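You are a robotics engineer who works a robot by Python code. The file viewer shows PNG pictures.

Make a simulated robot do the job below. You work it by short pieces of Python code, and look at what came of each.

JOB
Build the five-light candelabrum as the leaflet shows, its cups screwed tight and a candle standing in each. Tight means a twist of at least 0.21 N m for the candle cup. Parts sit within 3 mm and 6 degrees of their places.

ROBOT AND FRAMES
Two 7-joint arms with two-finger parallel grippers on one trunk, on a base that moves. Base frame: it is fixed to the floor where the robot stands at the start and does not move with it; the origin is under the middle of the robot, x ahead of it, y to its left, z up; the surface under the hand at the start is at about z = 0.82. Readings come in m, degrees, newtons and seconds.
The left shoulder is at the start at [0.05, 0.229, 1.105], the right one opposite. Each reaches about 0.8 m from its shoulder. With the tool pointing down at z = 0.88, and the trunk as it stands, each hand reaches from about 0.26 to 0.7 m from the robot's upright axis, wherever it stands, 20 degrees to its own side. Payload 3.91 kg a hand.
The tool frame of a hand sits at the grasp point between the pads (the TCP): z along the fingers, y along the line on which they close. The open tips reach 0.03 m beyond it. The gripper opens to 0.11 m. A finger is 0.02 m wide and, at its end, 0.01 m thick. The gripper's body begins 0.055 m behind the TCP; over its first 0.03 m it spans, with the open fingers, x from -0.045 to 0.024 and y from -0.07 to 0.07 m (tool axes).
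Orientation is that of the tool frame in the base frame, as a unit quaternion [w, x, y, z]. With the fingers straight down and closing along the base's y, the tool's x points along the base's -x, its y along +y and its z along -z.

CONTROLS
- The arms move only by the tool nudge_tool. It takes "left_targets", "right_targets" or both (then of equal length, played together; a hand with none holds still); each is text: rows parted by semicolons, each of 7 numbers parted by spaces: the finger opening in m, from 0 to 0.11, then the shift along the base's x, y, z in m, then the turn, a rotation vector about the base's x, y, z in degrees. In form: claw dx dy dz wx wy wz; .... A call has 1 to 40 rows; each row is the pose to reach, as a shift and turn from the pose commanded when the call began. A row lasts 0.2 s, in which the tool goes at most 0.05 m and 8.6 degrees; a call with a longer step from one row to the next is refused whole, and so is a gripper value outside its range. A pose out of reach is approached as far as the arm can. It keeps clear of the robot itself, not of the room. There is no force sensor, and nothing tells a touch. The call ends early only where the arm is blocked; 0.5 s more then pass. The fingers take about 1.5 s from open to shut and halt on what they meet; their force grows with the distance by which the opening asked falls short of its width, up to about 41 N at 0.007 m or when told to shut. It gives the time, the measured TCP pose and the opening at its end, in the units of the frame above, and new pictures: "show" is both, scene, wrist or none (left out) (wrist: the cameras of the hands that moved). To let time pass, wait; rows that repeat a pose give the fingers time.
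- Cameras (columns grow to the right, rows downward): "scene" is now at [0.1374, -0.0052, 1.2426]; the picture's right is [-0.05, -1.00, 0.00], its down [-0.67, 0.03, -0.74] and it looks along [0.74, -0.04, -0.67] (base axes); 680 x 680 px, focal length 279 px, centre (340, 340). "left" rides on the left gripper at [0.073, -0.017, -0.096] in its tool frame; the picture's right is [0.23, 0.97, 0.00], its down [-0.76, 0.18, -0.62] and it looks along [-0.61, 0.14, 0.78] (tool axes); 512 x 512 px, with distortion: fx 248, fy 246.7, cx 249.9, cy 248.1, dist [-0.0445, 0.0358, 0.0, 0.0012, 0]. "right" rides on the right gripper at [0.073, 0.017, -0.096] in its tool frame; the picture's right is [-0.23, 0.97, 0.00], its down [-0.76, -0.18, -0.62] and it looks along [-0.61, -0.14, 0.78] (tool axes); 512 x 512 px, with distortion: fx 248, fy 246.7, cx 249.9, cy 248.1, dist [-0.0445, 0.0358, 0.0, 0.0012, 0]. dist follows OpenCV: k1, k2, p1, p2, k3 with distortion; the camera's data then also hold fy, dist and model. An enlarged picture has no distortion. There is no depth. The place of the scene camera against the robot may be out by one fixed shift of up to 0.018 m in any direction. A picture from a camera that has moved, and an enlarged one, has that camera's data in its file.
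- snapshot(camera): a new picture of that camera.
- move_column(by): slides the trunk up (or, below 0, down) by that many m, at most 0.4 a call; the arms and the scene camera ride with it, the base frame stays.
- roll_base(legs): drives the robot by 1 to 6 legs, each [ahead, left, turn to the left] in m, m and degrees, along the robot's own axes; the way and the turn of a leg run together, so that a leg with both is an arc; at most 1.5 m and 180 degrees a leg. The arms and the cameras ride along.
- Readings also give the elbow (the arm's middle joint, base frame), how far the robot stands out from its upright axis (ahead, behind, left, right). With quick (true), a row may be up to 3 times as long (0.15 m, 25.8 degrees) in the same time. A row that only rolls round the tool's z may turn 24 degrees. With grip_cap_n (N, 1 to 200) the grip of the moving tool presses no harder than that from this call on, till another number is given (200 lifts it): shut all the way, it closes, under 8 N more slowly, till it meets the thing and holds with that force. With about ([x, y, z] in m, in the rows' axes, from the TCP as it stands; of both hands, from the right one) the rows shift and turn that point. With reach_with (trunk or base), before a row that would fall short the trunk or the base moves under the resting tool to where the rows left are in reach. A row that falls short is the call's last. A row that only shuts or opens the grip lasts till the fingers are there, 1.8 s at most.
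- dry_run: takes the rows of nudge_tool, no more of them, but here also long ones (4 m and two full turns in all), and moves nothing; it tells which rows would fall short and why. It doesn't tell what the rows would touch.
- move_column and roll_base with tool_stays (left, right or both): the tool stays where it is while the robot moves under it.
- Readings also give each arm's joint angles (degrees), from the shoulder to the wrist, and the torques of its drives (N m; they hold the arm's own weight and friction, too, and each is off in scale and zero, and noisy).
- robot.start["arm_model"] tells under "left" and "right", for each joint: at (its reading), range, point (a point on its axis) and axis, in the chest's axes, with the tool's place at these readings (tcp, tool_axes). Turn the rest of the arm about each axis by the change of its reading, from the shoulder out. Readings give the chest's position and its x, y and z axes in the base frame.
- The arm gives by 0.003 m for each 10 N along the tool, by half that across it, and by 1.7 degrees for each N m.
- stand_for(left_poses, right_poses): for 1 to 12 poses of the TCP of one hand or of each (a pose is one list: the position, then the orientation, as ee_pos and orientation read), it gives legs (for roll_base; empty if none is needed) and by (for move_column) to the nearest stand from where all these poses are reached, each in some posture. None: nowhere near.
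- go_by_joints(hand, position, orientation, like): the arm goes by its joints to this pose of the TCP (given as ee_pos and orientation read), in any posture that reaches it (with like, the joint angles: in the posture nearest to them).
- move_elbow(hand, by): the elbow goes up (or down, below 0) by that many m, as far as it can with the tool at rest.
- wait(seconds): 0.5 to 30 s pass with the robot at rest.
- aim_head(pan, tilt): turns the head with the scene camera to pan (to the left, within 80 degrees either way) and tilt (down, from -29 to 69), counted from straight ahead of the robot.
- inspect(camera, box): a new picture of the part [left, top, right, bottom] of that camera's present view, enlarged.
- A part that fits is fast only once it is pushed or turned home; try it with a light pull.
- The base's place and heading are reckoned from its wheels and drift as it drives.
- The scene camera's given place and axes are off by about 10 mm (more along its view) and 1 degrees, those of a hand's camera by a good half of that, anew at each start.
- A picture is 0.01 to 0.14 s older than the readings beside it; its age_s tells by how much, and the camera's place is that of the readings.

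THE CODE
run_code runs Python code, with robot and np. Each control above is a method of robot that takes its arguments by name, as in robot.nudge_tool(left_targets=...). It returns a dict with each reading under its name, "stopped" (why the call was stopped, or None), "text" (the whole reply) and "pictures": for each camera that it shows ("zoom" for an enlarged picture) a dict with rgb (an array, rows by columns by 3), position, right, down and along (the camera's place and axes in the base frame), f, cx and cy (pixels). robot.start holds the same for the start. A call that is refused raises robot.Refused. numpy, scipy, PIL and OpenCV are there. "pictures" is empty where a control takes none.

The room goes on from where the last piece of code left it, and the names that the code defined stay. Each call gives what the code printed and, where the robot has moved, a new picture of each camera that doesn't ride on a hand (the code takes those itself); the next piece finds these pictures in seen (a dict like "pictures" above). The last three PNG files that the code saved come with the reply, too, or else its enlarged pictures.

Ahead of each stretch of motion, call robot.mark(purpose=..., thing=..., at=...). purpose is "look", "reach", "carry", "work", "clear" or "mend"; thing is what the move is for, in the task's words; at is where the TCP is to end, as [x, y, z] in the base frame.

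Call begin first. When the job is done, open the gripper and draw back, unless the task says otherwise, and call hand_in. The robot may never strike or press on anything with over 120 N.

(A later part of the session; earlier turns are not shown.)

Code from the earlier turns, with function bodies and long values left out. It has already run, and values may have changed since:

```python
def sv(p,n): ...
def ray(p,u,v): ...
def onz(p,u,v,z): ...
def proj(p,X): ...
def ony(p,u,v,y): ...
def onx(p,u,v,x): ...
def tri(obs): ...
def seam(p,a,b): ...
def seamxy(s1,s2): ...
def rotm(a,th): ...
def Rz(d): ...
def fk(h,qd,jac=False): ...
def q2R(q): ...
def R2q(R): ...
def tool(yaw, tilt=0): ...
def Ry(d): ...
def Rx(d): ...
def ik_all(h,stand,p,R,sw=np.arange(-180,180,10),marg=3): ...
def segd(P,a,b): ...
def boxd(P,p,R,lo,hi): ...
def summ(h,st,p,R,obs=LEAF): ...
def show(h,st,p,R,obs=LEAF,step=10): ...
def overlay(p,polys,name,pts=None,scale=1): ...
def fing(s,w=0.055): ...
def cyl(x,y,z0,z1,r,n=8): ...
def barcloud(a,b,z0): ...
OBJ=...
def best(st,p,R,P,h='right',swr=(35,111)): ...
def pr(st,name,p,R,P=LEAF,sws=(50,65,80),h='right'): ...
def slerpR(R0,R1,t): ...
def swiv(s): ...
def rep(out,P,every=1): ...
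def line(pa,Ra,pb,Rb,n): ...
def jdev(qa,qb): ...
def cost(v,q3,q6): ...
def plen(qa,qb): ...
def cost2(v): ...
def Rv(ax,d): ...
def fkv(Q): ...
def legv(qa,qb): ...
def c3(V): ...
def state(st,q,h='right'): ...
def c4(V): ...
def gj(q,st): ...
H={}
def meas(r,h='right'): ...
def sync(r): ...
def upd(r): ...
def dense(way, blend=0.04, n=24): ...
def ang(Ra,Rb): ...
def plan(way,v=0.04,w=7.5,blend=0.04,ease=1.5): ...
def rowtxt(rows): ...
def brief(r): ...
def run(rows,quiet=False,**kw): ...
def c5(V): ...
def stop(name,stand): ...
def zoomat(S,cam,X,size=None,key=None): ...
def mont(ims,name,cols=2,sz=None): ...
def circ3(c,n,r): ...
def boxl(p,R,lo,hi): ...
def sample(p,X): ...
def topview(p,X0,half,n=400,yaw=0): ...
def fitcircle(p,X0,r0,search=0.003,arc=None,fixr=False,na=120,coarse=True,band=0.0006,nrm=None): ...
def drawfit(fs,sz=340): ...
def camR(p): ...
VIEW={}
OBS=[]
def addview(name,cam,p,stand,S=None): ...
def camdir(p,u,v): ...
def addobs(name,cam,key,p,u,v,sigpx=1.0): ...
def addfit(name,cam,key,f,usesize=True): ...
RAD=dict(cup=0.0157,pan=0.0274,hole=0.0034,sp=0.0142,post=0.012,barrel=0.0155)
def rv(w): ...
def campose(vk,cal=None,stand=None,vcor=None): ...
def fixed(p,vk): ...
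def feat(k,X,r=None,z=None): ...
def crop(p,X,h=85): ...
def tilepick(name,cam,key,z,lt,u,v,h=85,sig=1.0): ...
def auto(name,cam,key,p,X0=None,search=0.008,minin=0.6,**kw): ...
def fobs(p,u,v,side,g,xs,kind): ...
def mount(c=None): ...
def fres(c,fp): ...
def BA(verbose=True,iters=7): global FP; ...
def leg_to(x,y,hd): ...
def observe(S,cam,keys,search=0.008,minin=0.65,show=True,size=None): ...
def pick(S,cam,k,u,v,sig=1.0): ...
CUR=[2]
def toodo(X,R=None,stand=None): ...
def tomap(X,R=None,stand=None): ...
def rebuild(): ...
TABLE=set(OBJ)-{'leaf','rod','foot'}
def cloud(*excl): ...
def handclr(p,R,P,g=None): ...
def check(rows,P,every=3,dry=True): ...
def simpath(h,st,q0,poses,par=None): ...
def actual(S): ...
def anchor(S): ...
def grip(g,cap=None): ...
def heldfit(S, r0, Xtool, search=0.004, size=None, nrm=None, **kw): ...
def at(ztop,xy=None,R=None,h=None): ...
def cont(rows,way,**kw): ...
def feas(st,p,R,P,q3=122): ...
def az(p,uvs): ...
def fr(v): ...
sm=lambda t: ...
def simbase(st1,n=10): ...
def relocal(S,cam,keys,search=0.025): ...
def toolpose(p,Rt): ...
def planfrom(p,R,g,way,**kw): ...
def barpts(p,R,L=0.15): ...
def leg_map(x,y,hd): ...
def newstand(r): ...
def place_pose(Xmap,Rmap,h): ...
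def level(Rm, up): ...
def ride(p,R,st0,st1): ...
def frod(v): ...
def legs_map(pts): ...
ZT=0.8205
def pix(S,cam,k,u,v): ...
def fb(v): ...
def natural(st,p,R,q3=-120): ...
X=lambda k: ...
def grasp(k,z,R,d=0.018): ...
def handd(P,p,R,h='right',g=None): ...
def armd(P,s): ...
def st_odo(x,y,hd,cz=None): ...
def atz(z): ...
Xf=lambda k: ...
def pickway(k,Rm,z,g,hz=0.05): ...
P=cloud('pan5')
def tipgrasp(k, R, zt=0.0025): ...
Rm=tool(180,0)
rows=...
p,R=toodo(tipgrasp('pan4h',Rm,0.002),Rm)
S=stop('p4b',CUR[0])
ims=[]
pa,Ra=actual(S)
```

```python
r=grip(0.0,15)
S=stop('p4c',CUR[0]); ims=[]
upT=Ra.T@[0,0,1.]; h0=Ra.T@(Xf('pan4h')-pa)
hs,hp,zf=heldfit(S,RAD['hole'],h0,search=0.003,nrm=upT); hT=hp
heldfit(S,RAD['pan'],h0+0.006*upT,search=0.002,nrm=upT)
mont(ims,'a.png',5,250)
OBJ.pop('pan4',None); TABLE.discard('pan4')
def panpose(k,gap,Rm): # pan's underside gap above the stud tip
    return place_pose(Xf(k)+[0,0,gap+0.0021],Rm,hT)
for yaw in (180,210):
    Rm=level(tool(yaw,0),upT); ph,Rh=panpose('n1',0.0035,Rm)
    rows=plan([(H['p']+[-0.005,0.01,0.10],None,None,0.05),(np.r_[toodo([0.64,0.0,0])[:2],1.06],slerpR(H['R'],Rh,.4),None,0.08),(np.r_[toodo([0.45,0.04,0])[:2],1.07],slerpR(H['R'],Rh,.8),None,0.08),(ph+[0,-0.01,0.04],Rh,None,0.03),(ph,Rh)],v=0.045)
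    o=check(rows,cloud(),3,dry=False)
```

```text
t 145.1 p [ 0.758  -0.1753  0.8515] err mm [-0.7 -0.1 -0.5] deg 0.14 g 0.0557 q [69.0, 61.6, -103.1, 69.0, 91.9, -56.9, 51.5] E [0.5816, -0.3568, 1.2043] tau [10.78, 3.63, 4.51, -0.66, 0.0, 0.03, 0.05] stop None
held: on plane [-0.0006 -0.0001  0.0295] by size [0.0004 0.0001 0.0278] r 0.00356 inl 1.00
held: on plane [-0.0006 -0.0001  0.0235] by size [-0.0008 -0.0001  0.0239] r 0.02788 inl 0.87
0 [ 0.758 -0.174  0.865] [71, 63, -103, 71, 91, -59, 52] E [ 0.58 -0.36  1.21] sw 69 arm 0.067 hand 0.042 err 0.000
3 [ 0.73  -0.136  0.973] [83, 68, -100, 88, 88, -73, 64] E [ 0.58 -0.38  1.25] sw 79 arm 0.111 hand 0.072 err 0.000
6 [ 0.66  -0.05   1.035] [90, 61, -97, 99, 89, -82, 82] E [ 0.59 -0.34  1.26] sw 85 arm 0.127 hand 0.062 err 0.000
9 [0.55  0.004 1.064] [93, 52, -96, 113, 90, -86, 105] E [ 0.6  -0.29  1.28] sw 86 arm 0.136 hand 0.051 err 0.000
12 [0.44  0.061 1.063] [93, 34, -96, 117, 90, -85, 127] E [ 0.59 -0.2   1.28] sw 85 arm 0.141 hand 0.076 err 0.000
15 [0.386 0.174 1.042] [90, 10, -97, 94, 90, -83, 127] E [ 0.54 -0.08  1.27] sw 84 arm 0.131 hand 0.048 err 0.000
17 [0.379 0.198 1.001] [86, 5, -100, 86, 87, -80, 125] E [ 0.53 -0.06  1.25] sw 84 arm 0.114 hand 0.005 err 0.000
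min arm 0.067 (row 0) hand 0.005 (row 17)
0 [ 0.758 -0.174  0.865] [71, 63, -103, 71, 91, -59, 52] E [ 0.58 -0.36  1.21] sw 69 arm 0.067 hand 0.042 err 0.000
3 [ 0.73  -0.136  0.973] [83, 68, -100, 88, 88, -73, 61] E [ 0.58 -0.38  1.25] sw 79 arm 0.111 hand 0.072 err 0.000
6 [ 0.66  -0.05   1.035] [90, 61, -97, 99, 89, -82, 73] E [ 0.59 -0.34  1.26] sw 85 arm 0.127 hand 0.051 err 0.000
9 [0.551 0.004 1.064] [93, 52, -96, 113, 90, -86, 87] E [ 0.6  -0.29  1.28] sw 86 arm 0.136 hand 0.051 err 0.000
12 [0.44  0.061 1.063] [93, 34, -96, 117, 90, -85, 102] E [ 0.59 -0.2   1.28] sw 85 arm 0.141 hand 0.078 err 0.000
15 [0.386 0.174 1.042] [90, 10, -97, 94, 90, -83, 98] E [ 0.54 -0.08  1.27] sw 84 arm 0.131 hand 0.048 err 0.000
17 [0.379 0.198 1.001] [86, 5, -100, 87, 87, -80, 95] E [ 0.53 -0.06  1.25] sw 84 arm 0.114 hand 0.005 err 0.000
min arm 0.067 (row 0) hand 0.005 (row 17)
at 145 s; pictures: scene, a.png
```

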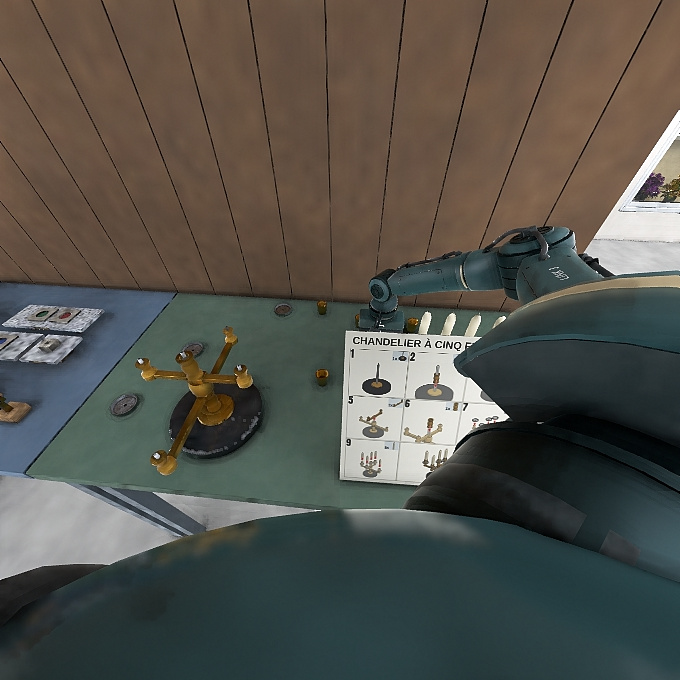

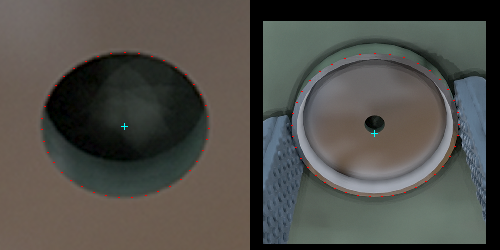

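```python
TH=0.003
def panpose(k,gap,Rm): return place_pose(Xf(k)+[0,0,gap+TH],Rm,hT)
Rm=level(tool(200,0),upT); ph,Rh=panpose('n1',0.003,Rm)
rows=plan([(H['p']+[-0.005,0.015,0.10],None,None,0.05),(np.r_[toodo([0.65,0.02,0])[:2],1.075],slerpR(H['R'],Rh,.4),None,0.08),(np.r_[toodo([0.45,0.07,0])[:2],1.085],slerpR(H['R'],Rh,.8),None,0.08),(ph+[0,-0.005,0.035],Rh,None,0.03),(ph,Rh)],v=0.045,ease=2)
o=check(rows,cloud(),30,dry=False)
robot.mark(purpose='carry',thing='drip pan',at=[float(v) for v in ph-[0,0,0.014]])
r=run(rows)
S=stop('p4d',CUR[0]); sv(S['right'],'b.png'); ims=[]
hs,hp,zf=heldfit(S,RAD['hole'],hT,search=0.002,nrm=upT); sv(zf,'c.png')
observe(S,'right',['disc','collar','pan1'],search=0.004)
observe(S,'scene',['n1','f1','n2','f2','rod'])
mont(ims,'a.png',5,250)
```

```text
0 [ 0.758 -0.174  0.863] [70, 63, -103, 70, 91, -58, 52] E [ 0.58 -0.36  1.21] sw 69 arm 0.066 hand 0.043 err 0.000
17 [0.379 0.198 1.001] [87, 5, -101, 87, 88, -79, 105] E [ 0.53 -0.06  1.25] sw 83 arm 0.118 hand 0.005 err 0.000
min arm 0.066 (row 0) hand 0.005 (row 17)
t 149.2 p [0.3822 0.1985 1.0017] err mm [2.8 0.5 0.6] deg 0.27 g 0.0557 q [86.0, 5.3, -98.8, 86.2, 86.7, -80.6, 104.8] E [0.5284, -0.0575, 1.2424] tau [13.78, -0.04, 6.12, 0.01, -0.09, 0.09, -0.03] stop None
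held: on plane [-0.0006 -0.0001  0.0295] by size [0.001  0.0003 0.0268] r 0.00358 inl 0.94
disc [0.5283 0.2084 0.8434] r 0.0990 inl 0.45 REJ
collar [0.5313 0.2091 0.851 ] r 0.0395 inl 0.46 REJ
pan1 [0.5339 0.4431 0.8284] r 0.0271 inl 0.64 REJ
pan1h [0.5348 0.4448 0.8215] r 0.0035 inl 1.00
at 149 s; pictures: scene, b.png, c.png, a.png
```

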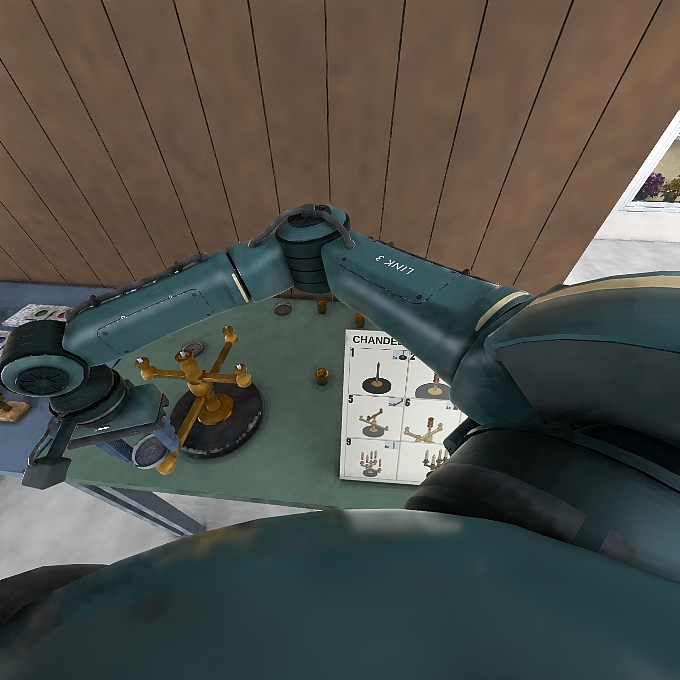

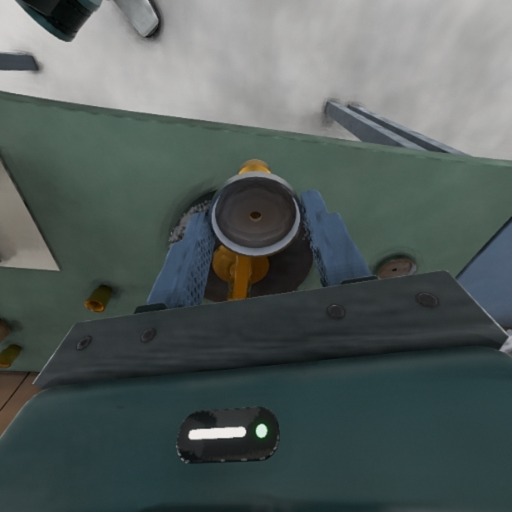

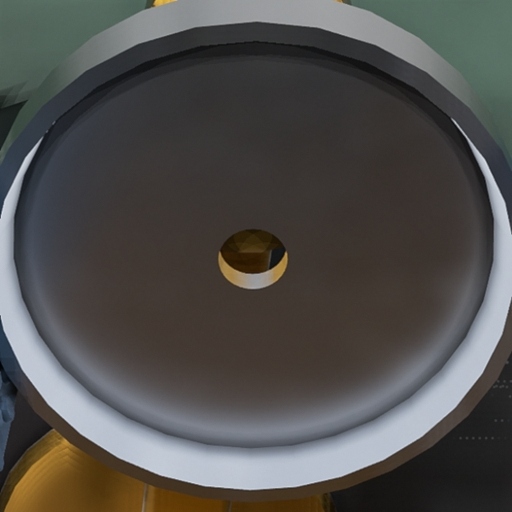

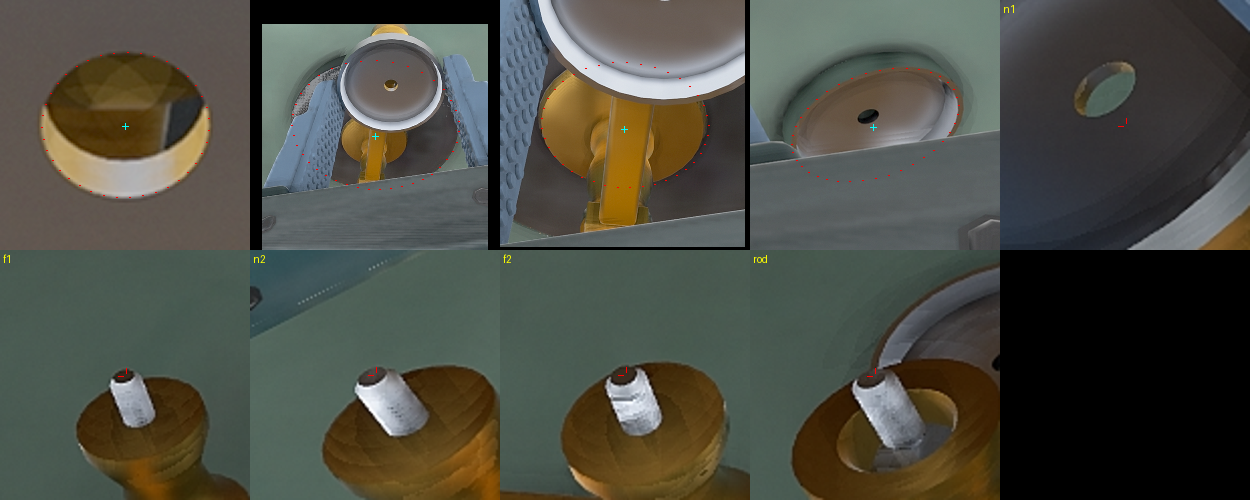

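```python
for k,u,v in [('f1',124,377),('n2',372,377),('f2',623,376),('rod',869,380)]: pick(S,'scene',k,u,v)
OBS[:]=[o for o in OBS if not(o['view']==('p4d','right'))]
observe(S,'right',['cup1'],search=0.004)
f=auto('p4d','right','pan1h',fixed(S['z']['right','pan1'],('p4d','right')),search=0.003)
BA(); pa,Ra=actual(S); hole=pa+Ra@hT; print('hand est',hole,(hole-Xf('n1'))*1000)
def scenehole(S,X,r0=None):
    vk=(S['name'],'scene')
    if vk not in VIEW: addview(S['name'],'scene',S['scene'],S['stand'],S)
    z=fixed(zoomat({'scene':fixed(S['scene'],vk),'z':{}},'scene',X),vk); f=fitcircle(z,X,r0 or RAD['hole'],search=0.003); ims.append(drawfit(f,250)); print('scene: r %.5f inl %.2f'%(f['r'],f['inl']),f['c']); return f['c']
ims=[]; c=scenehole(S,hole); print((c-Xf('n1'))*1000); mont(ims,'a.png',5,250)
```

```text
cup1 [ 0.6461 -0.0168  0.8554] r 0.0160 inl 0.97 
pan1h [0.534  0.4439 0.8225] r 0.0035 inl 1.00 
chi2 169 n 229 fp [ 0.0007  0.0098  0.029  -0.0018] fchi 7.7
right [-1.   2.2 -6.6] [ 0.72 -0.81 -0.51] +- [0.2 0.3 0.5] [0.03 0.03 0.04]
scene [  9.5   3.3 -12.6] [-0.3  -0.05 -0.  ] +- [0.6 0.6 0.6] [0.05 0.05 0.04]
stand {7: [-1.91, 19.91, 2.21], 8: [1.47, 14.05, 1.52]} view [(('p4d', 'right'), [0.09, 0.01, -0.28, 0.01, 0.02, -0.01]), (('p4d', 'scene'), [0.25, -0.24, -0.09, -0.01, -0.0, -0.01])]
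z {'cand': (0.9727, 0.001), 'cup': (0.8554, 0.0006), 'hole': (0.8224, 0.0006), 'pan': (0.8284, 0.0006), 'plate': (0.8222, 0.0008), 'stud': (0.8704, 0.0006)} r {'barrel': 0.01605, 'cup': 0.01596, 'disc': 0.09913, 'hole': 0.00351, 'pan': 0.02796, 'sp': 0.01447}
worst [(('s1', 'right'), 'leafTR', 2.2, 5.9), (('s1', 'right'), 'cand3', 1.8, 2.5), (('s1', 'right'), 'cand2', 1.8, 2.5), (('R0', 'scene'), 'cand5', 1.2, 1.7)]
hand est [0.3814 0.208  0.9718] [2.5249 0.326  6.2122]
scene: r 0.00362 inl 0.98 [0.3815 0.2084 0.9718]
[2.5977 0.6725 6.2122]
at 149 s; pictures: a.png
```

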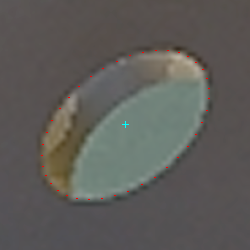

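```python
anchor(S); Rm=level(Ra,upT)
p1,R1=panpose('n1',0.0003,Rm)
r=run(plan([(p1,R1)],v=0.003,ease=1))
S=stop('p4e',CUR[0]); ims=[]
hs,hp,zf=heldfit(S,RAD['hole'],hT,search=0.002,nrm=upT)
observe(S,'right',['cup1','n1'],search=0.004); BA(False); pa,Ra=actual(S); hole=pa+Ra@hT; print('hand est',(hole-Xf('n1'))*1000)
c=scenehole(S,hole); print((c-Xf('n1'))*1000); mont(ims,'a.png',5,250)
```

```text
anchor shift mm [2.6 0.3 0.2] deg 0.23
t 150.0 p [0.3797 0.1977 0.9989] err mm [ 0.3 -0.3  0.5] deg 0.30 g 0.0557 q [85.8, 4.8, -99.1, 86.4, 86.1, -80.4, 105.6] E [0.5267, -0.0597, 1.2373] tau [14.3, -0.61, 5.95, 0.22, -0.1, -0.05, 0.12] stop None
held: on plane [-0.0005 -0.0001  0.0295] by size [0.0011 0.0003 0.0266] r 0.00359 inl 0.93
cup1 [ 0.6454 -0.0176  0.8554] r 0.0160 inl 0.97 
hand est [-0.5695  0.3236  2.79  ]
scene: r 0.00361 inl 0.93 [0.3791 0.2094 0.9684]
[0.1777 1.6997 2.79  ]
at 150 s; pictures: scene, a.png
```

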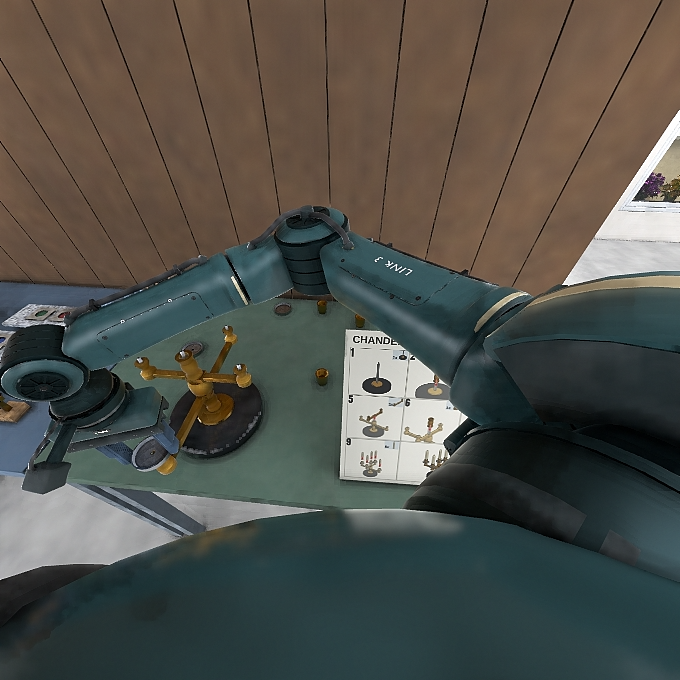

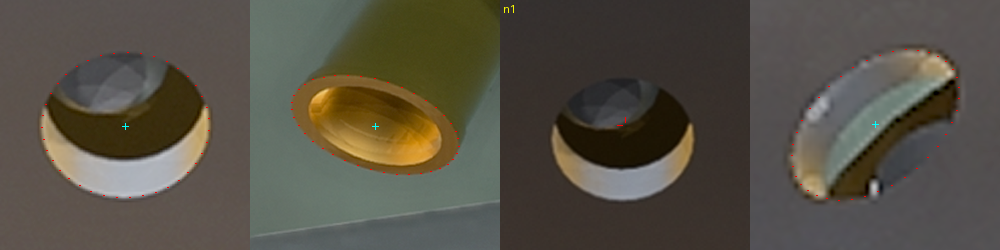

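```python
p2=H['p']+[0.0001,-0.0008,-0.002]; p3=H['p']+[0.0001,-0.0008,-0.0108]
r=run(plan([(p2,None,None,0.001),(p3,)],v=0.003,ease=1))
S=stop('p4f',CUR[0]); ims=[]
hs,hp,zf=heldfit(S,RAD['pan'],hT+0.006*upT,search=0.002,nrm=upT); sv(zf,'b.png')
observe(S,'right',['cup1','n1'],search=0.004); BA(False); pa,Ra=actual(S); hole=pa+Ra@hT; print('hand est',(hole-Xf('n1'))*1000)
mont(ims,'a.png',5,250)
```

```text
t 151.3 p [0.3785 0.1975 0.987 ] err mm [-1.   0.3 -0.6] deg 0.47 g 0.0557 q [84.7, 4.8, -99.8, 86.4, 85.0, -79.6, 105.8] E [0.5258, -0.059, 1.2327] tau [13.48, -1.26, 5.91, 0.64, 0.0, 0.03, 0.13] stop None
held: on plane [-0.0006 -0.0001  0.0235] by size [-0.0009 -0.0001  0.024 ] r 0.02785 inl 0.92
cup1 [ 0.6444 -0.0164  0.8554] r 0.0159 inl 0.98 
hand est [-0.5282 -0.253  -7.8333]
at 151 s; pictures: scene, b.png, a.png
```

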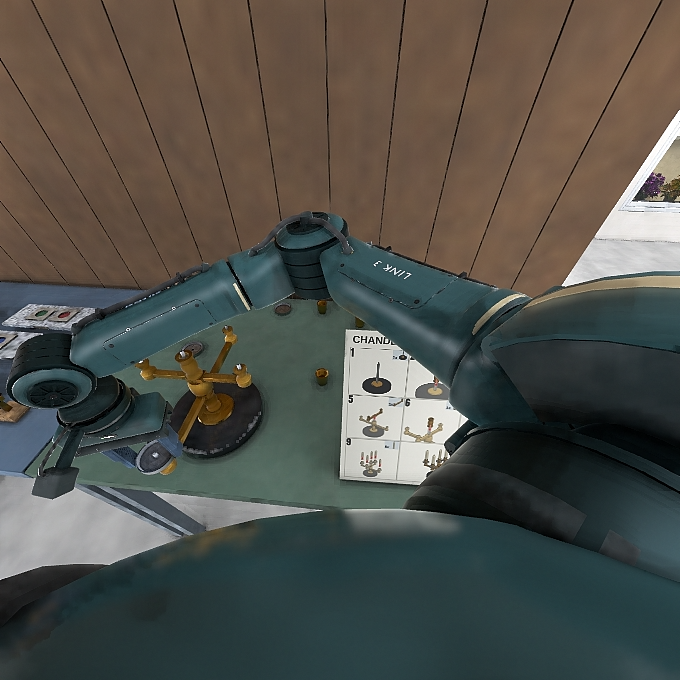

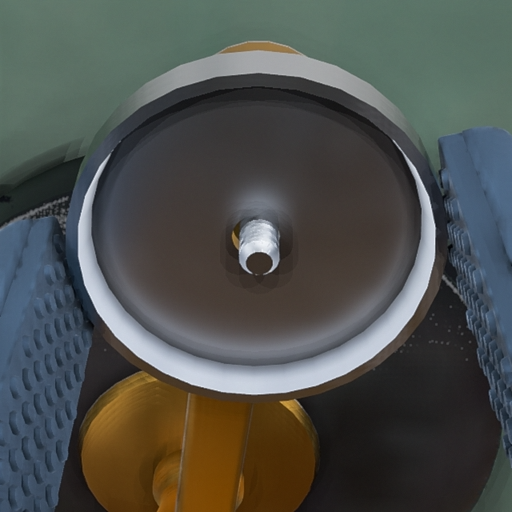

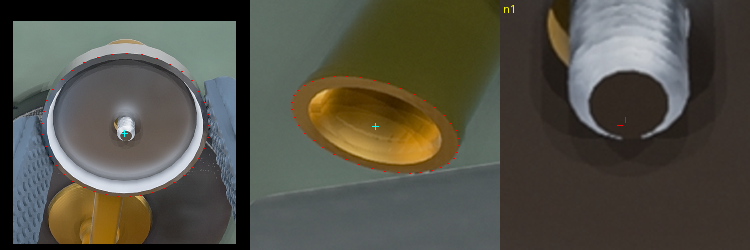

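```python
pick(S,'right','n1',629,104,3); BA(False); anchor(S); print((actual(S)[0]+actual(S)[1]@hT-Xf('n1'))*1000)
robot.mark(purpose='clear',thing='drip pan',at=[float(v) for v in H['p']+[0,0,0.04]])
r=grip(0.07,200)
def panon(k): OBJ['pan_'+k]=cyl(*Xf(k)[:2],Xf(k)[2]-0.011,Xf(k)[2]-0.003,0.028,12)
panon('n1')
Rm=tool(170,10); p,R=toodo(tipgrasp('pan5h',Rm,0.003),Rm)
rows=plan([(H['p']+[0,0,0.06],None,0.07,0.03),(np.r_[toodo([0.50,0.02,0])[:2],1.135],slerpR(H['R'],R,.4),0.068,0.1),(np.r_[toodo([0.69,-0.22,0])[:2],1.14],R,None,0.1),(p+[0.02,0.01,0.24],R,None,0.06),(p+[0.010,0,0.14],R,None,0.04),(p+[0.001,0,0.04],R)],v=0.045,ease=2)
o=check(cont(rows,[(p,)]),cloud('pan5','pan_n1'),2,dry=True)
```

```text
anchor shift mm [-0.6  0.4 -0.3] deg 0.42
[-0.0652 -0.4433 -7.5477]
t 151.9 p [0.3784 0.1974 0.987 ] err mm [-0.5 -0.2 -0.3] deg 0.24 g 0.0694 q [84.7, 4.8, -99.8, 86.4, 85.0, -79.6, 105.9] E [0.5258, -0.059, 1.2327] tau [13.51, -0.83, 5.87, 0.21, 0.0, 0.06, 0.04] stop None
0 [0.379 0.198 0.998] [86, 5, -99, 87, 86, -81, 106] E [ 0.53 -0.06  1.24] sw 85 arm 0.109 hand 0.025 err 0.000
2 [0.396 0.17  1.06 ] [92, 12, -95, 95, 91, -85, 108] E [ 0.55 -0.09  1.27] sw 85 arm 0.135 hand 0.065 err 0.000
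4 [0.439 0.099 1.093] [95, 28, -93, 108, 96, -87, 110] E [ 0.59 -0.17  1.29] sw 85 arm 0.150 hand 0.088 err 0.000
6 [0.485 0.028 1.121] [99, 44, -92, 117, 101, -90, 106] E [ 0.6  -0.25  1.3 ] sw 87 arm 0.158 hand 0.091 err 0.000
8 [ 0.535 -0.044  1.135] [102, 61, -92, 120, 104, -93, 99] E [ 0.59 -0.34  1.3 ] sw 89 arm 0.156 hand 0.026 err 0.000
10 [ 0.588 -0.115  1.137] [103, 75, -93, 117, 104, -97, 88] E [ 0.56 -0.41  1.29] sw 92 arm 0.149 hand 0.027 err 0.000
12 [ 0.64  -0.187  1.138] [104, 85, -94, 109, 103, -101, 76] E [ 0.53 -0.46  1.28] sw 95 arm 0.141 hand 0.065 err 0.000
14 [ 0.675 -0.268  1.13 ] [104, 93, -94, 101, 100, -104, 63] E [ 0.5  -0.49  1.27] sw 97 arm 0.136 hand 0.094 err 0.000
16 [ 0.689 -0.354  1.112] [103, 101, -95, 95, 96, -105, 48] E [ 0.47 -0.52  1.25] sw 97 arm 0.140 hand 0.106 err 0.000
18 [ 0.691 -0.427  1.068] [99, 107, -98, 88, 93, -99, 35] E [ 0.44 -0.53  1.25] sw 92 arm 0.128 hand 0.080 err 0.000
20 [ 0.683 -0.439  0.981] [95, 107, -111, 86, 95, -82, 32] E [ 0.44 -0.53  1.25] sw 78 arm 0.085 hand 0.045 err 0.000
22 [ 0.676 -0.439  0.904] [92, 101, -125, 81, 101, -66, 29] E [ 0.47 -0.52  1.25] sw 63 arm 0.048 hand 0.018 err 0.000
24 [ 0.675 -0.439  0.884] [87, 98, -127, 79, 105, -60, 28] E [ 0.48 -0.51  1.26] sw 57 arm 0.042 hand 0.016 err 0.000
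26 [ 0.674 -0.439  0.853] [81, 92, -129, 75, 113, -53, 25] E [ 0.5  -0.49  1.25] sw 47 arm 0.034 hand 0.017 err 0.000
min arm 0.034 (row 26) hand 0.016 (row 24)
every row is in reach
at 152 s; pictures: scene
```

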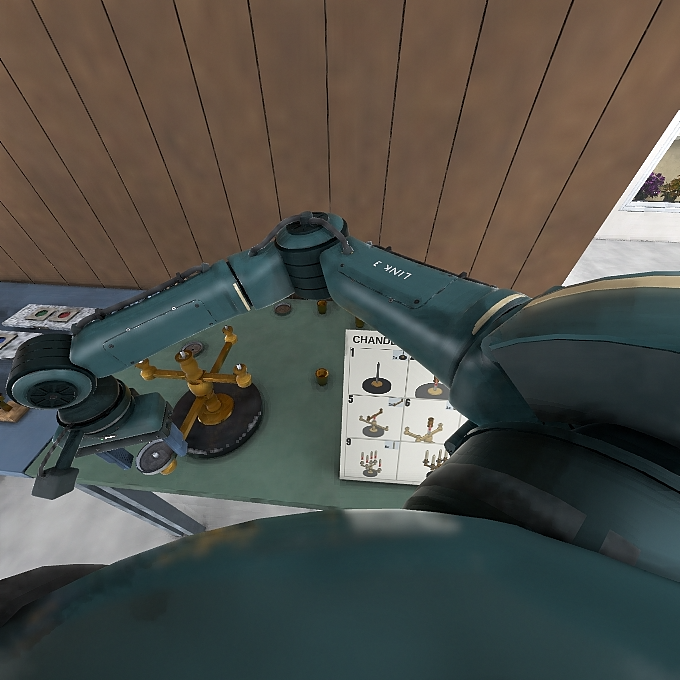

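```python
print(H['st'])
rows=plan([(H['p']+[0,0,0.06],None,0.07,0.03),(np.r_[toodo([0.54,0.06,0])[:2],1.125],slerpR(H['R'],R,.4),0.068,0.1),(np.r_[toodo([0.69,-0.14,0])[:2],1.135],R,None,0.1),(p+[0.02,0.01,0.23],R,None,0.07),(p+[0.010,0,0.14],R,None,0.04),(p+[0.001,0,0.04],R)],v=0.045,ease=2)
o=check(rows,cloud('pan5','pan_n1'),4,dry=False)
robot.mark(purpose='reach',thing='drip pan',at=[float(v) for v in p])
r=run(rows); print(H['st'])
S=stop('p5a',CUR[0]); sv(S['right'],'b.png'); ims=[]
observe(S,'right',['pan5','cup5'],search=0.004); BA(False); anchor(S)
observe(S,'scene',['n1'],size=113)
mont(ims,'a.png',5,250)
p,R=toodo(tipgrasp('pan5h',Rm,0.003),Rm); rows=plan([(p,R)],v=0.018,ease=1.2); o=check(rows,cloud('pan5'),1,dry=False)
```

```text
(0.1016, -0.1215, 41.78960638083126, 1.2658)
0 [0.379 0.198 0.998] [86, 5, -99, 87, 86, -81, 106] E [ 0.53 -0.06  1.24] sw 85 arm 0.109 hand 0.025 err 0.000
4 [0.464 0.116 1.089] [95, 27, -93, 102, 96, -87, 104] E [ 0.59 -0.16  1.29] sw 86 arm 0.147 hand 0.066 err 0.000
8 [ 0.579 -0.014  1.127] [100, 56, -93, 107, 102, -92, 92] E [ 0.6  -0.32  1.3 ] sw 88 arm 0.155 hand 0.038 err 0.000
12 [ 0.67  -0.167  1.129] [103, 79, -96, 100, 103, -99, 75] E [ 0.55 -0.43  1.28] sw 92 arm 0.144 hand 0.089 err 0.000
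16 [ 0.69  -0.341  1.1  ] [103, 100, -97, 95, 96, -103, 50] E [ 0.47 -0.51  1.26] sw 95 arm 0.138 hand 0.107 err 0.000
20 [ 0.683 -0.439  0.982] [96, 107, -111, 86, 95, -83, 32] E [ 0.44 -0.53  1.25] sw 79 arm 0.085 hand 0.045 err 0.000
23 [ 0.675 -0.439  0.893] [90, 99, -126, 80, 103, -63, 29] E [ 0.47 -0.51  1.25] sw 60 arm 0.044 hand 0.017 err 0.000
min arm 0.044 (row 23) hand 0.017 (row 23)
t 157.1 p [ 0.6739 -0.441   0.8917] err mm [-1.5 -1.6 -1.3] deg 0.34 g 0.0689 q [86.4, 99.1, -124.3, 80.4, 104.3, -61.7, 28.0] E [0.4764, -0.509, 1.2581] tau [1.83, 1.03, 5.01, -0.87, -0.02, -0.13, 0.11] stop None
(0.1012, -0.1216, 41.78960638083126, 1.2674)
pan5 [ 0.6855 -0.4207  0.8283] r 0.0279 inl 0.96 
pan5h [ 0.6858 -0.4208  0.8214] r 0.0035 inl 1.00 
cup5 out
anchor shift mm [-2.6 -1.4 -1.3] deg 0.42
0 [ 0.673 -0.441  0.886] [84, 98, -124, 79, 106, -60, 27] E [ 0.48 -0.51  1.26] sw 56 arm 0.043 hand 0.018 err 0.000
1 [ 0.674 -0.44   0.872] [82, 95, -126, 77, 109, -57, 26] E [ 0.49 -0.5   1.26] sw 52 arm 0.039 hand 0.017 err 0.000
2 [ 0.674 -0.44   0.858] [79, 93, -127, 75, 112, -53, 25] E [ 0.5  -0.49  1.26] sw 48 arm 0.036 hand 0.017 err 0.000
3 [ 0.674 -0.439  0.853] [76, 92, -126, 75, 114, -52, 24] E [ 0.5  -0.49  1.25] sw 46 arm 0.035 hand 0.017 err 0.000
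min arm 0.035 (row 3) hand 0.017 (row 2)
at 157 s; pictures: scene, b.png, a.png
```

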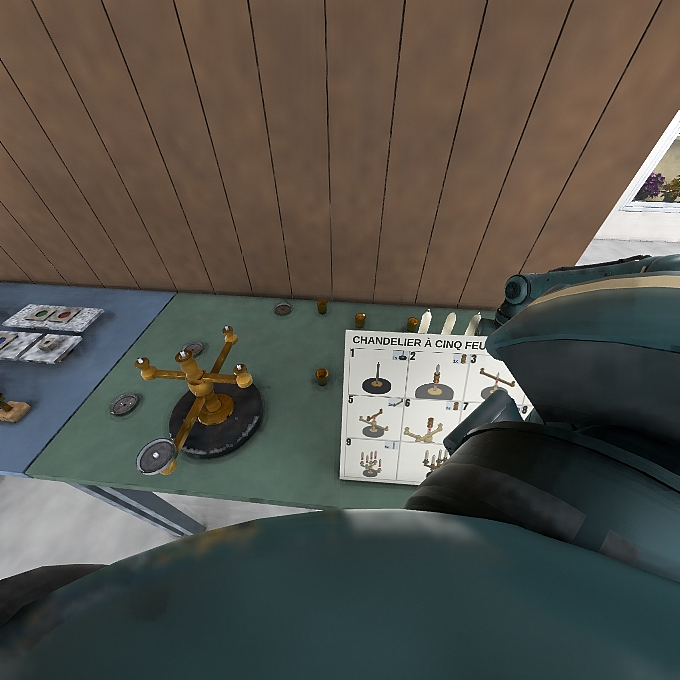

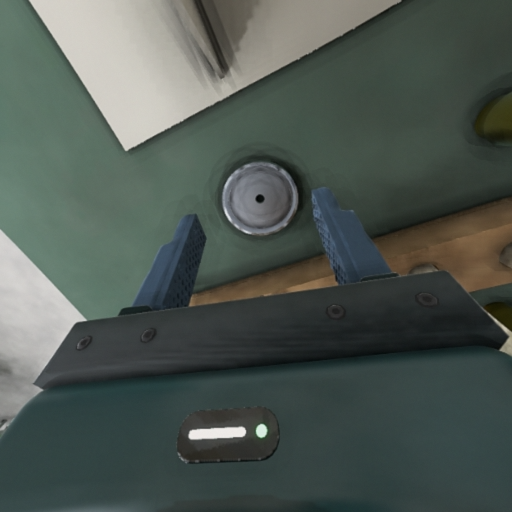

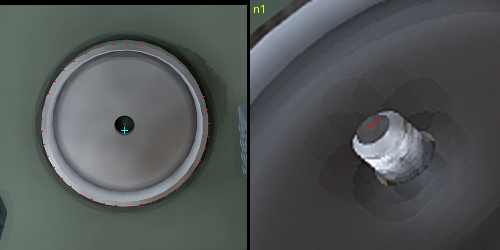

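```python
r=run(rows)
S=stop('p5b',CUR[0]); ims=[]; observe(S,'right',['pan5'],search=0.003); BA(False); anchor(S); pa,Ra=actual(S); print(pa,Ra.T@(Xf('pan5h')-pa), 'tip z',(pa+0.03*Ra[:,2])[2]-Xf('pan5h')[2]+0.003)
sv(S['right'],'b.png'); mont(ims,'a.png',5,250)
```

```text
t 158.3 p [ 0.6764 -0.4395  0.855 ] err mm [ 2.  -0.2  2. ] deg 0.40 g 0.0689 q [82.1, 91.6, -131.6, 74.3, 114.1, -51.7, 24.1] E [0.5021, -0.4875, 1.2593] tau [3.04, 1.69, 3.61, -1.5, -0.01, -0.18, 0.06] stop None
pan5 [ 0.686  -0.4209  0.8283] r 0.0280 inl 0.96 
pan5h [ 0.6863 -0.421   0.8214] r 0.0036 inl 1.00 
anchor shift mm [1.1 0.8 1.1] deg 0.41
[ 0.6911 -0.421   0.8542] [ 0.0002 -0.0012  0.0323] tip z 0.005194989133071812
at 158 s; pictures: scene, b.png, a.png
```

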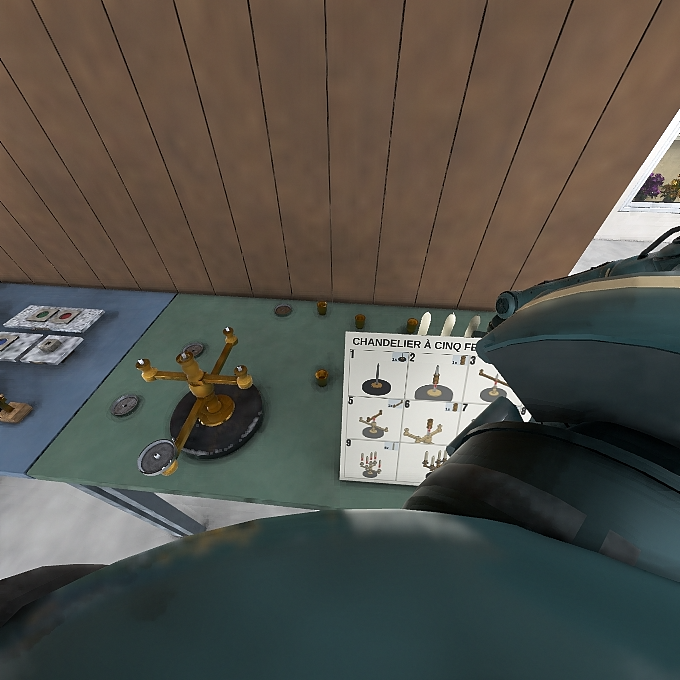

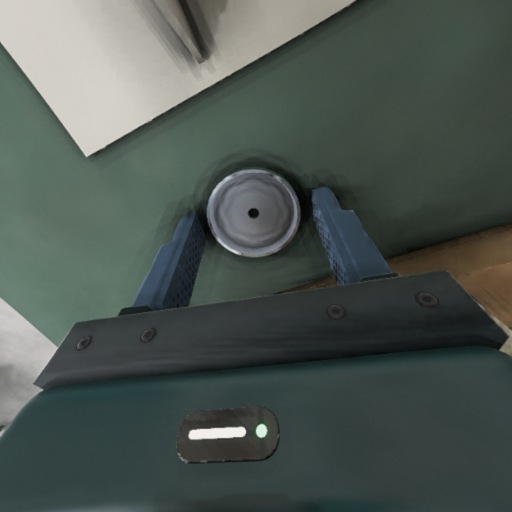

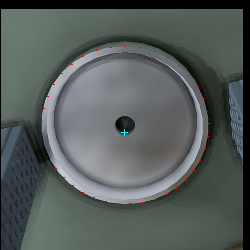

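```python
p1=H['p']+0.002*H['R'][:,2]-0.0008*H['R'][:,1]
r=run([(p1,H['R'],0.065),(p1,H['R'],0.0)],grip_cap_n=15)
S=stop('p5c',CUR[0]); ims=[]
addview('p5c','right',S['right'],S['stand'],S); pa,Ra=actual(S)
upT=Ra.T@[0,0,1.]; h0=Ra.T@(Xf('pan5h')-pa); h0[1]=0; print(h0)
hs,hp,zf=heldfit(S,RAD['hole'],h0,search=0.003,nrm=upT); hT=hp
a,b,_=heldfit(S,RAD['pan'],h0+0.006*upT,search=0.002,nrm=upT); print(a-0.006*upT)
mont(ims,'a.png',5,250)
OBJ.pop('pan5',None); TABLE.discard('pan5')
```

```text
t 160.1 p [ 0.6747 -0.4397  0.8534] err mm [-0.4 -0.5  1.2] deg 0.02 g 0.0542 q [81.8, 91.5, -131.8, 74.5, 114.2, -51.2, 24.2] E [0.5021, -0.4875, 1.2593] tau [3.11, 1.92, 3.53, -1.55, 0.04, -0.16, 0.04] stop None
[-0.0003  0.      0.0306]
held: on plane [-0.0009 -0.0002  0.0305] by size [0.0002 0.0001 0.0286] r 0.00356 inl 0.93
held: on plane [ 0.0002 -0.0001  0.0246] by size [ 0.0003 -0.0001  0.0244] r 0.02801 inl 0.88
[-0.0007 -0.0001  0.0303]
at 160 s; pictures: scene, a.png
```

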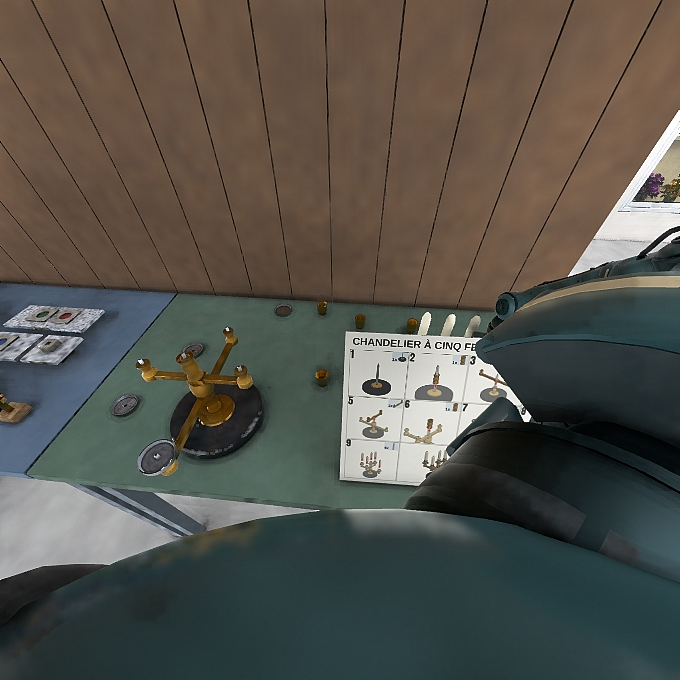

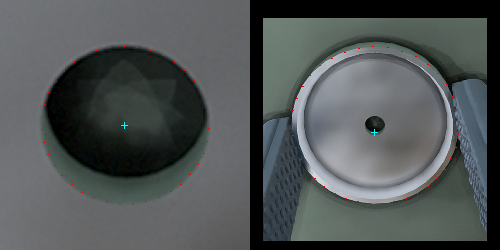

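```python
hT=np.array([-0.0008,-0.0001,0.0304])
Rm=level(tool(180,10),upT); ph,Rh=panpose('f2',0.0025,Rm)
rows=plan([(H['p']+[0.008,0,0.13],None,None,0.04),(H['p']+[0.025,0.04,0.21],None,None,0.07),(np.r_[toodo([0.69,-0.12,0])[:2],1.10],Rh,None,0.1),(np.r_[toodo([0.60,0.06,0])[:2],1.10],Rh,None,0.06),(ph+[0,0,0.03],Rh,None,0.025),(ph,Rh)],v=0.04,ease=2.5)
o=check(rows,cloud(),3,dry=False)
robot.mark(purpose='carry',thing='drip pan',at=[float(v) for v in ph-[0,0,0.014]])
r=run(rows)
S=stop('p5d',CUR[0]); sv(S['right'],'b.png'); ims=[]
hs,hp,zf=heldfit(S,RAD['hole'],hT,search=0.002,nrm=upT)
a,b,_=heldfit(S,RAD['pan'],hT+0.006*upT,search=0.002,nrm=upT); print(a-0.006*upT)
observe(S,'right',['cup1','rod','n2','f2'],search=0.004)
observe(S,'scene',['n1','f1','n2','f2','rod'])
mont(ims,'a.png',5,250)
```

```text
0 [ 0.676 -0.439  0.86 ] [80, 93, -128, 75, 113, -53, 25] E [ 0.5  -0.49  1.26] sw 47 arm 0.038 hand 0.016 err 0.000
3 [ 0.682 -0.439  0.956] [81, 104, -108, 85, 101, -72, 31] E [ 0.45 -0.52  1.27] sw 68 arm 0.081 hand 0.034 err 0.000
6 [ 0.697 -0.389  1.054] [85, 103, -92, 90, 98, -91, 40] E [ 0.46 -0.52  1.27] sw 84 arm 0.136 hand 0.071 err 0.000
9 [ 0.692 -0.277  1.08 ] [87, 93, -87, 98, 98, -95, 54] E [ 0.5  -0.49  1.27] sw 89 arm 0.142 hand 0.094 err 0.000
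12 [ 0.679 -0.164  1.094] [88, 77, -86, 98, 99, -96, 66] E [ 0.56 -0.42  1.27] sw 91 arm 0.132 hand 0.105 err 0.000
15 [ 0.643 -0.054  1.1  ] [90, 61, -87, 97, 100, -94, 79] E [ 0.59 -0.34  1.27] sw 91 arm 0.134 hand 0.072 err 0.000
18 [0.589 0.047 1.096] [91, 45, -89, 93, 101, -91, 92] E [ 0.6  -0.26  1.28] sw 90 arm 0.137 hand 0.081 err 0.000
21 [0.532 0.099 1.057] [89, 35, -93, 93, 98, -84, 101] E [ 0.6  -0.2   1.26] sw 88 arm 0.126 hand 0.013 err 0.000
22 [0.532 0.099 1.049] [88, 35, -93, 93, 98, -83, 101] E [ 0.6  -0.2   1.26] sw 87 arm 0.124 hand 0.006 err 0.000
min arm 0.038 (row 0) hand 0.006 (row 22)
t 165.1 p [0.5337 0.0987 1.0507] err mm [ 1.2 -0.3  1.6] deg 0.31 g 0.0542 q [85.4, 34.5, -90.1, 92.0, 95.9, -85.6, 100.3] E [0.5952, -0.1998, 1.2492] tau [13.97, 0.46, 5.97, 0.18, 0.15, 0.14, 0.05] stop None
held: on plane [-0.0008 -0.0002  0.0304] by size [0.0009 0.0002 0.0275] r 0.00359 inl 0.88
held: on plane [0.0017 0.0003 0.0247] by size [0.0006 0.0001 0.0266] r 0.02755 inl 0.27
[-0.0004  0.      0.0325]
cup1 [ 0.6495 -0.0157  0.8553] r 0.0152 inl 0.39 REJ
n2 out
at 165 s; pictures: scene, b.png, a.png
```

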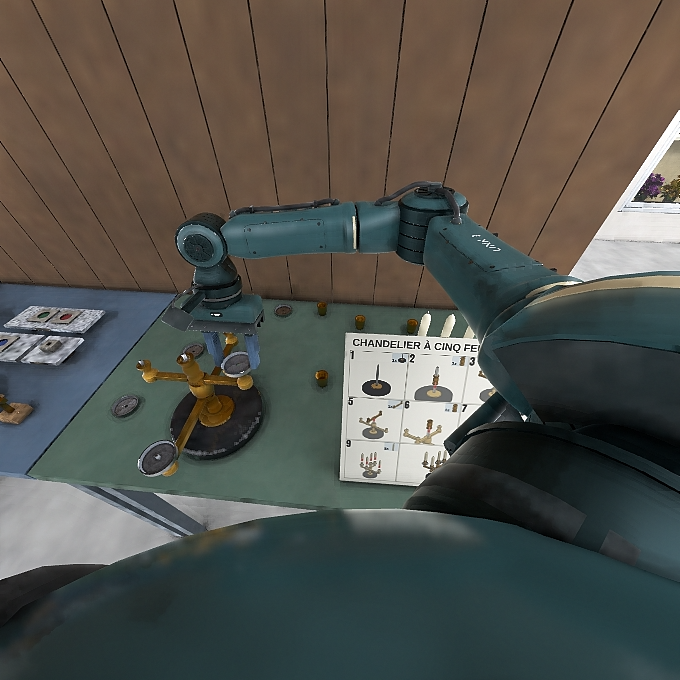

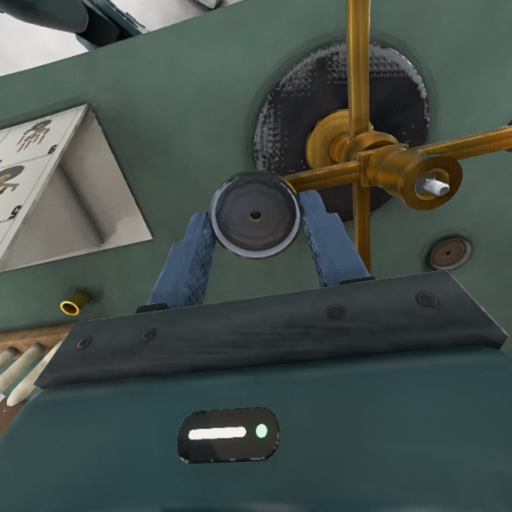

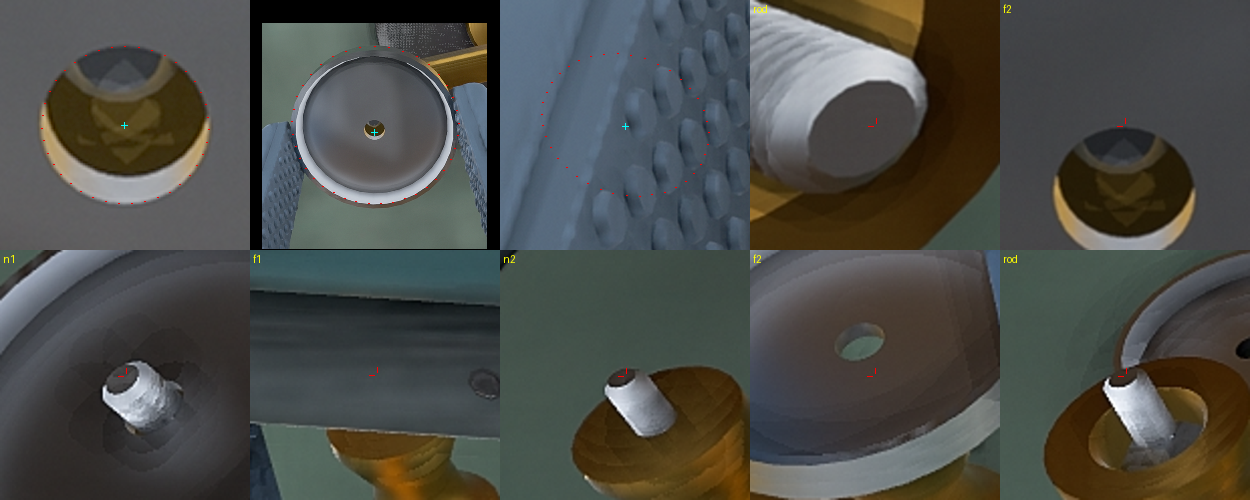

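```python
pick(S,'right','f2',1122,128,4); pick(S,'right','rod',863,130,3)
for k,u,v in [('n1',122,380),('n2',621,379),('rod',1122,379)]: pick(S,'scene',k,u,v)
BA(False); pa,Ra=actual(S); hole=pa+Ra@hT; print('hand est',(hole-Xf('f2'))*1000)
c=scenehole(S,hole); print((c-Xf('f2'))*1000)
anchor(S); Rm=level(Ra,upT)
p1,R1=panpose('f2',0.0,Rm); p2,_=panpose('f2',-0.0105,Rm)
r=run(plan([(p1,R1,None,0.0015),(p2,R1)],v=0.003,ease=1))
S=stop('p5e',CUR[0]); ims=[]
hs,hp,zf=heldfit(S,RAD['pan'],hT+0.006*upT,search=0.002,nrm=upT); sv(zf,'b.png')
observe(S,'right',['rod','f2'],search=0.004); pa,Ra=actual(S); hole=pa+Ra@hT; print('hand est',(hole-Xf('f2'))*1000)
mont(ims,'a.png',5,250)
```

```text
hand est [1.2292 0.2162 6.8253]
scene: r 0.00358 inl 0.91 [0.531  0.1131 1.0204]
[1.4222 0.4482 6.8253]
anchor shift mm [1.3 0.3 1.3] deg 0.27
t 166.8 p [0.5325 0.0985 1.0363] err mm [ 0.  -0.5  0.2] deg 0.34 g 0.0542 q [83.9, 34.4, -90.7, 92.1, 94.7, -84.2, 100.4] E [0.5949, -0.2035, 1.2469] tau [13.77, -0.73, 6.01, 0.19, 0.12, 0.07, 0.06] stop None
held: on plane [0.0017 0.0002 0.0247] by size [ 0.0005 -0.0001  0.0268] r 0.02752 inl 0.30
hand est [-0.5388 -0.1336 -7.2681]
at 167 s; pictures: scene, b.png, a.png
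```

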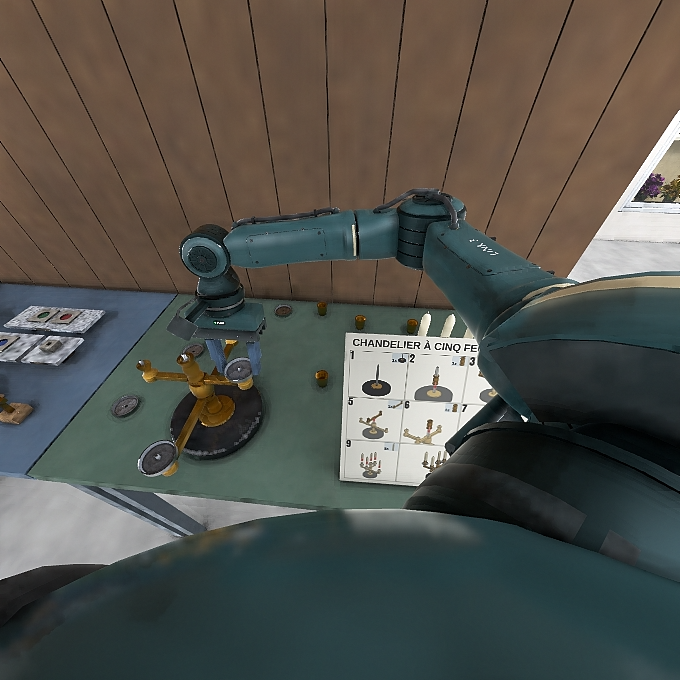

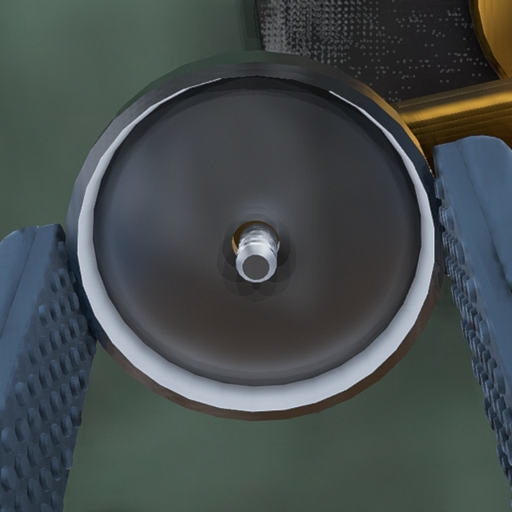

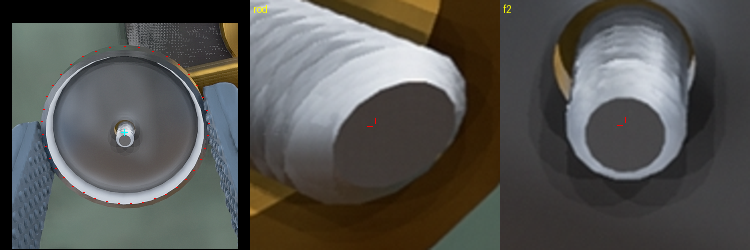

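```python
panon('f2')
for q4 in (2,10,15,20,30,40,50):
    t,Rt,Pj=fk('right',np.array([60,40,-90,q4,90,-50,0.])); print(q4,np.linalg.norm(Pj[5]-Pj[1]).round(4),end='; ')
print(Pj[1],np.linalg.norm(Pj[3]-Pj[1]),np.linalg.norm(Pj[5]-Pj[3]),np.linalg.norm(t-Pj[5]))
SH=Pj[1]
def shoulder(x,y,hd,cz): return np.array([x,y,cz])+Rz(hd)@SH
print(shoulder(0.108,-0.12,43,1.275))
print(H['r']['text'])
```

```text
2 0.6106; 10 0.6112; 15 0.61; 20 0.6077; 30 0.5996; 40 0.587; 50 0.5698; [ 0.05  -0.229  0.   ] 0.3106423510739426 0.3006754972263674 0.19000005591747487
[ 0.3007 -0.2534  1.275 ]
time: 166.8
left_ee_pos: [0.1912, 0.285, 1.2696]
left_orientation: [0.0, 0.116, 0.993, -0.001]
left_opening: 0.11
left_joint angles: [111.2, 59.9, -76.2, 119.2, -63.4, 111.8, -169.2]
left_joint torques: [9.11, -2.0, 4.54, -2.25, 0.06, 0.02, -0.02]
left_elbow: [-0.0666, 0.3782, 1.3427]
right_ee_pos: [0.5325, 0.0985, 1.0363]
right_orientation: [-0.087, 0.014, 0.996, 0.001]
right_opening: 0.0542
right_joint angles: [83.9, 34.4, -90.7, 92.1, 94.7, -84.2, 100.4]
right_joint torques: [13.77, -0.73, 6.01, 0.19, 0.12, 0.07, 0.06]
right_elbow: [0.5949, -0.2035, 1.2469]
right joints allow a turn about the tool's z of: [70.0, -270.0]
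trunk travel left (down, up): [-0.491, 0.012]
robot x, y, heading: [0.1043, -0.1206, 41.6]
stands out: [0.543, 0.295, 0.553, 0.449]
chest position: [0.1022, -0.122, 1.2737]
chest axes: [[0.7456, 0.6664, -0.0001], [-0.6664, 0.7456, 0.0], [0.0, 0.0, 1.0]]
head pan, tilt: [-38.0, 45.0]
at 167 s; pictures: none, as the robot has not moved
```

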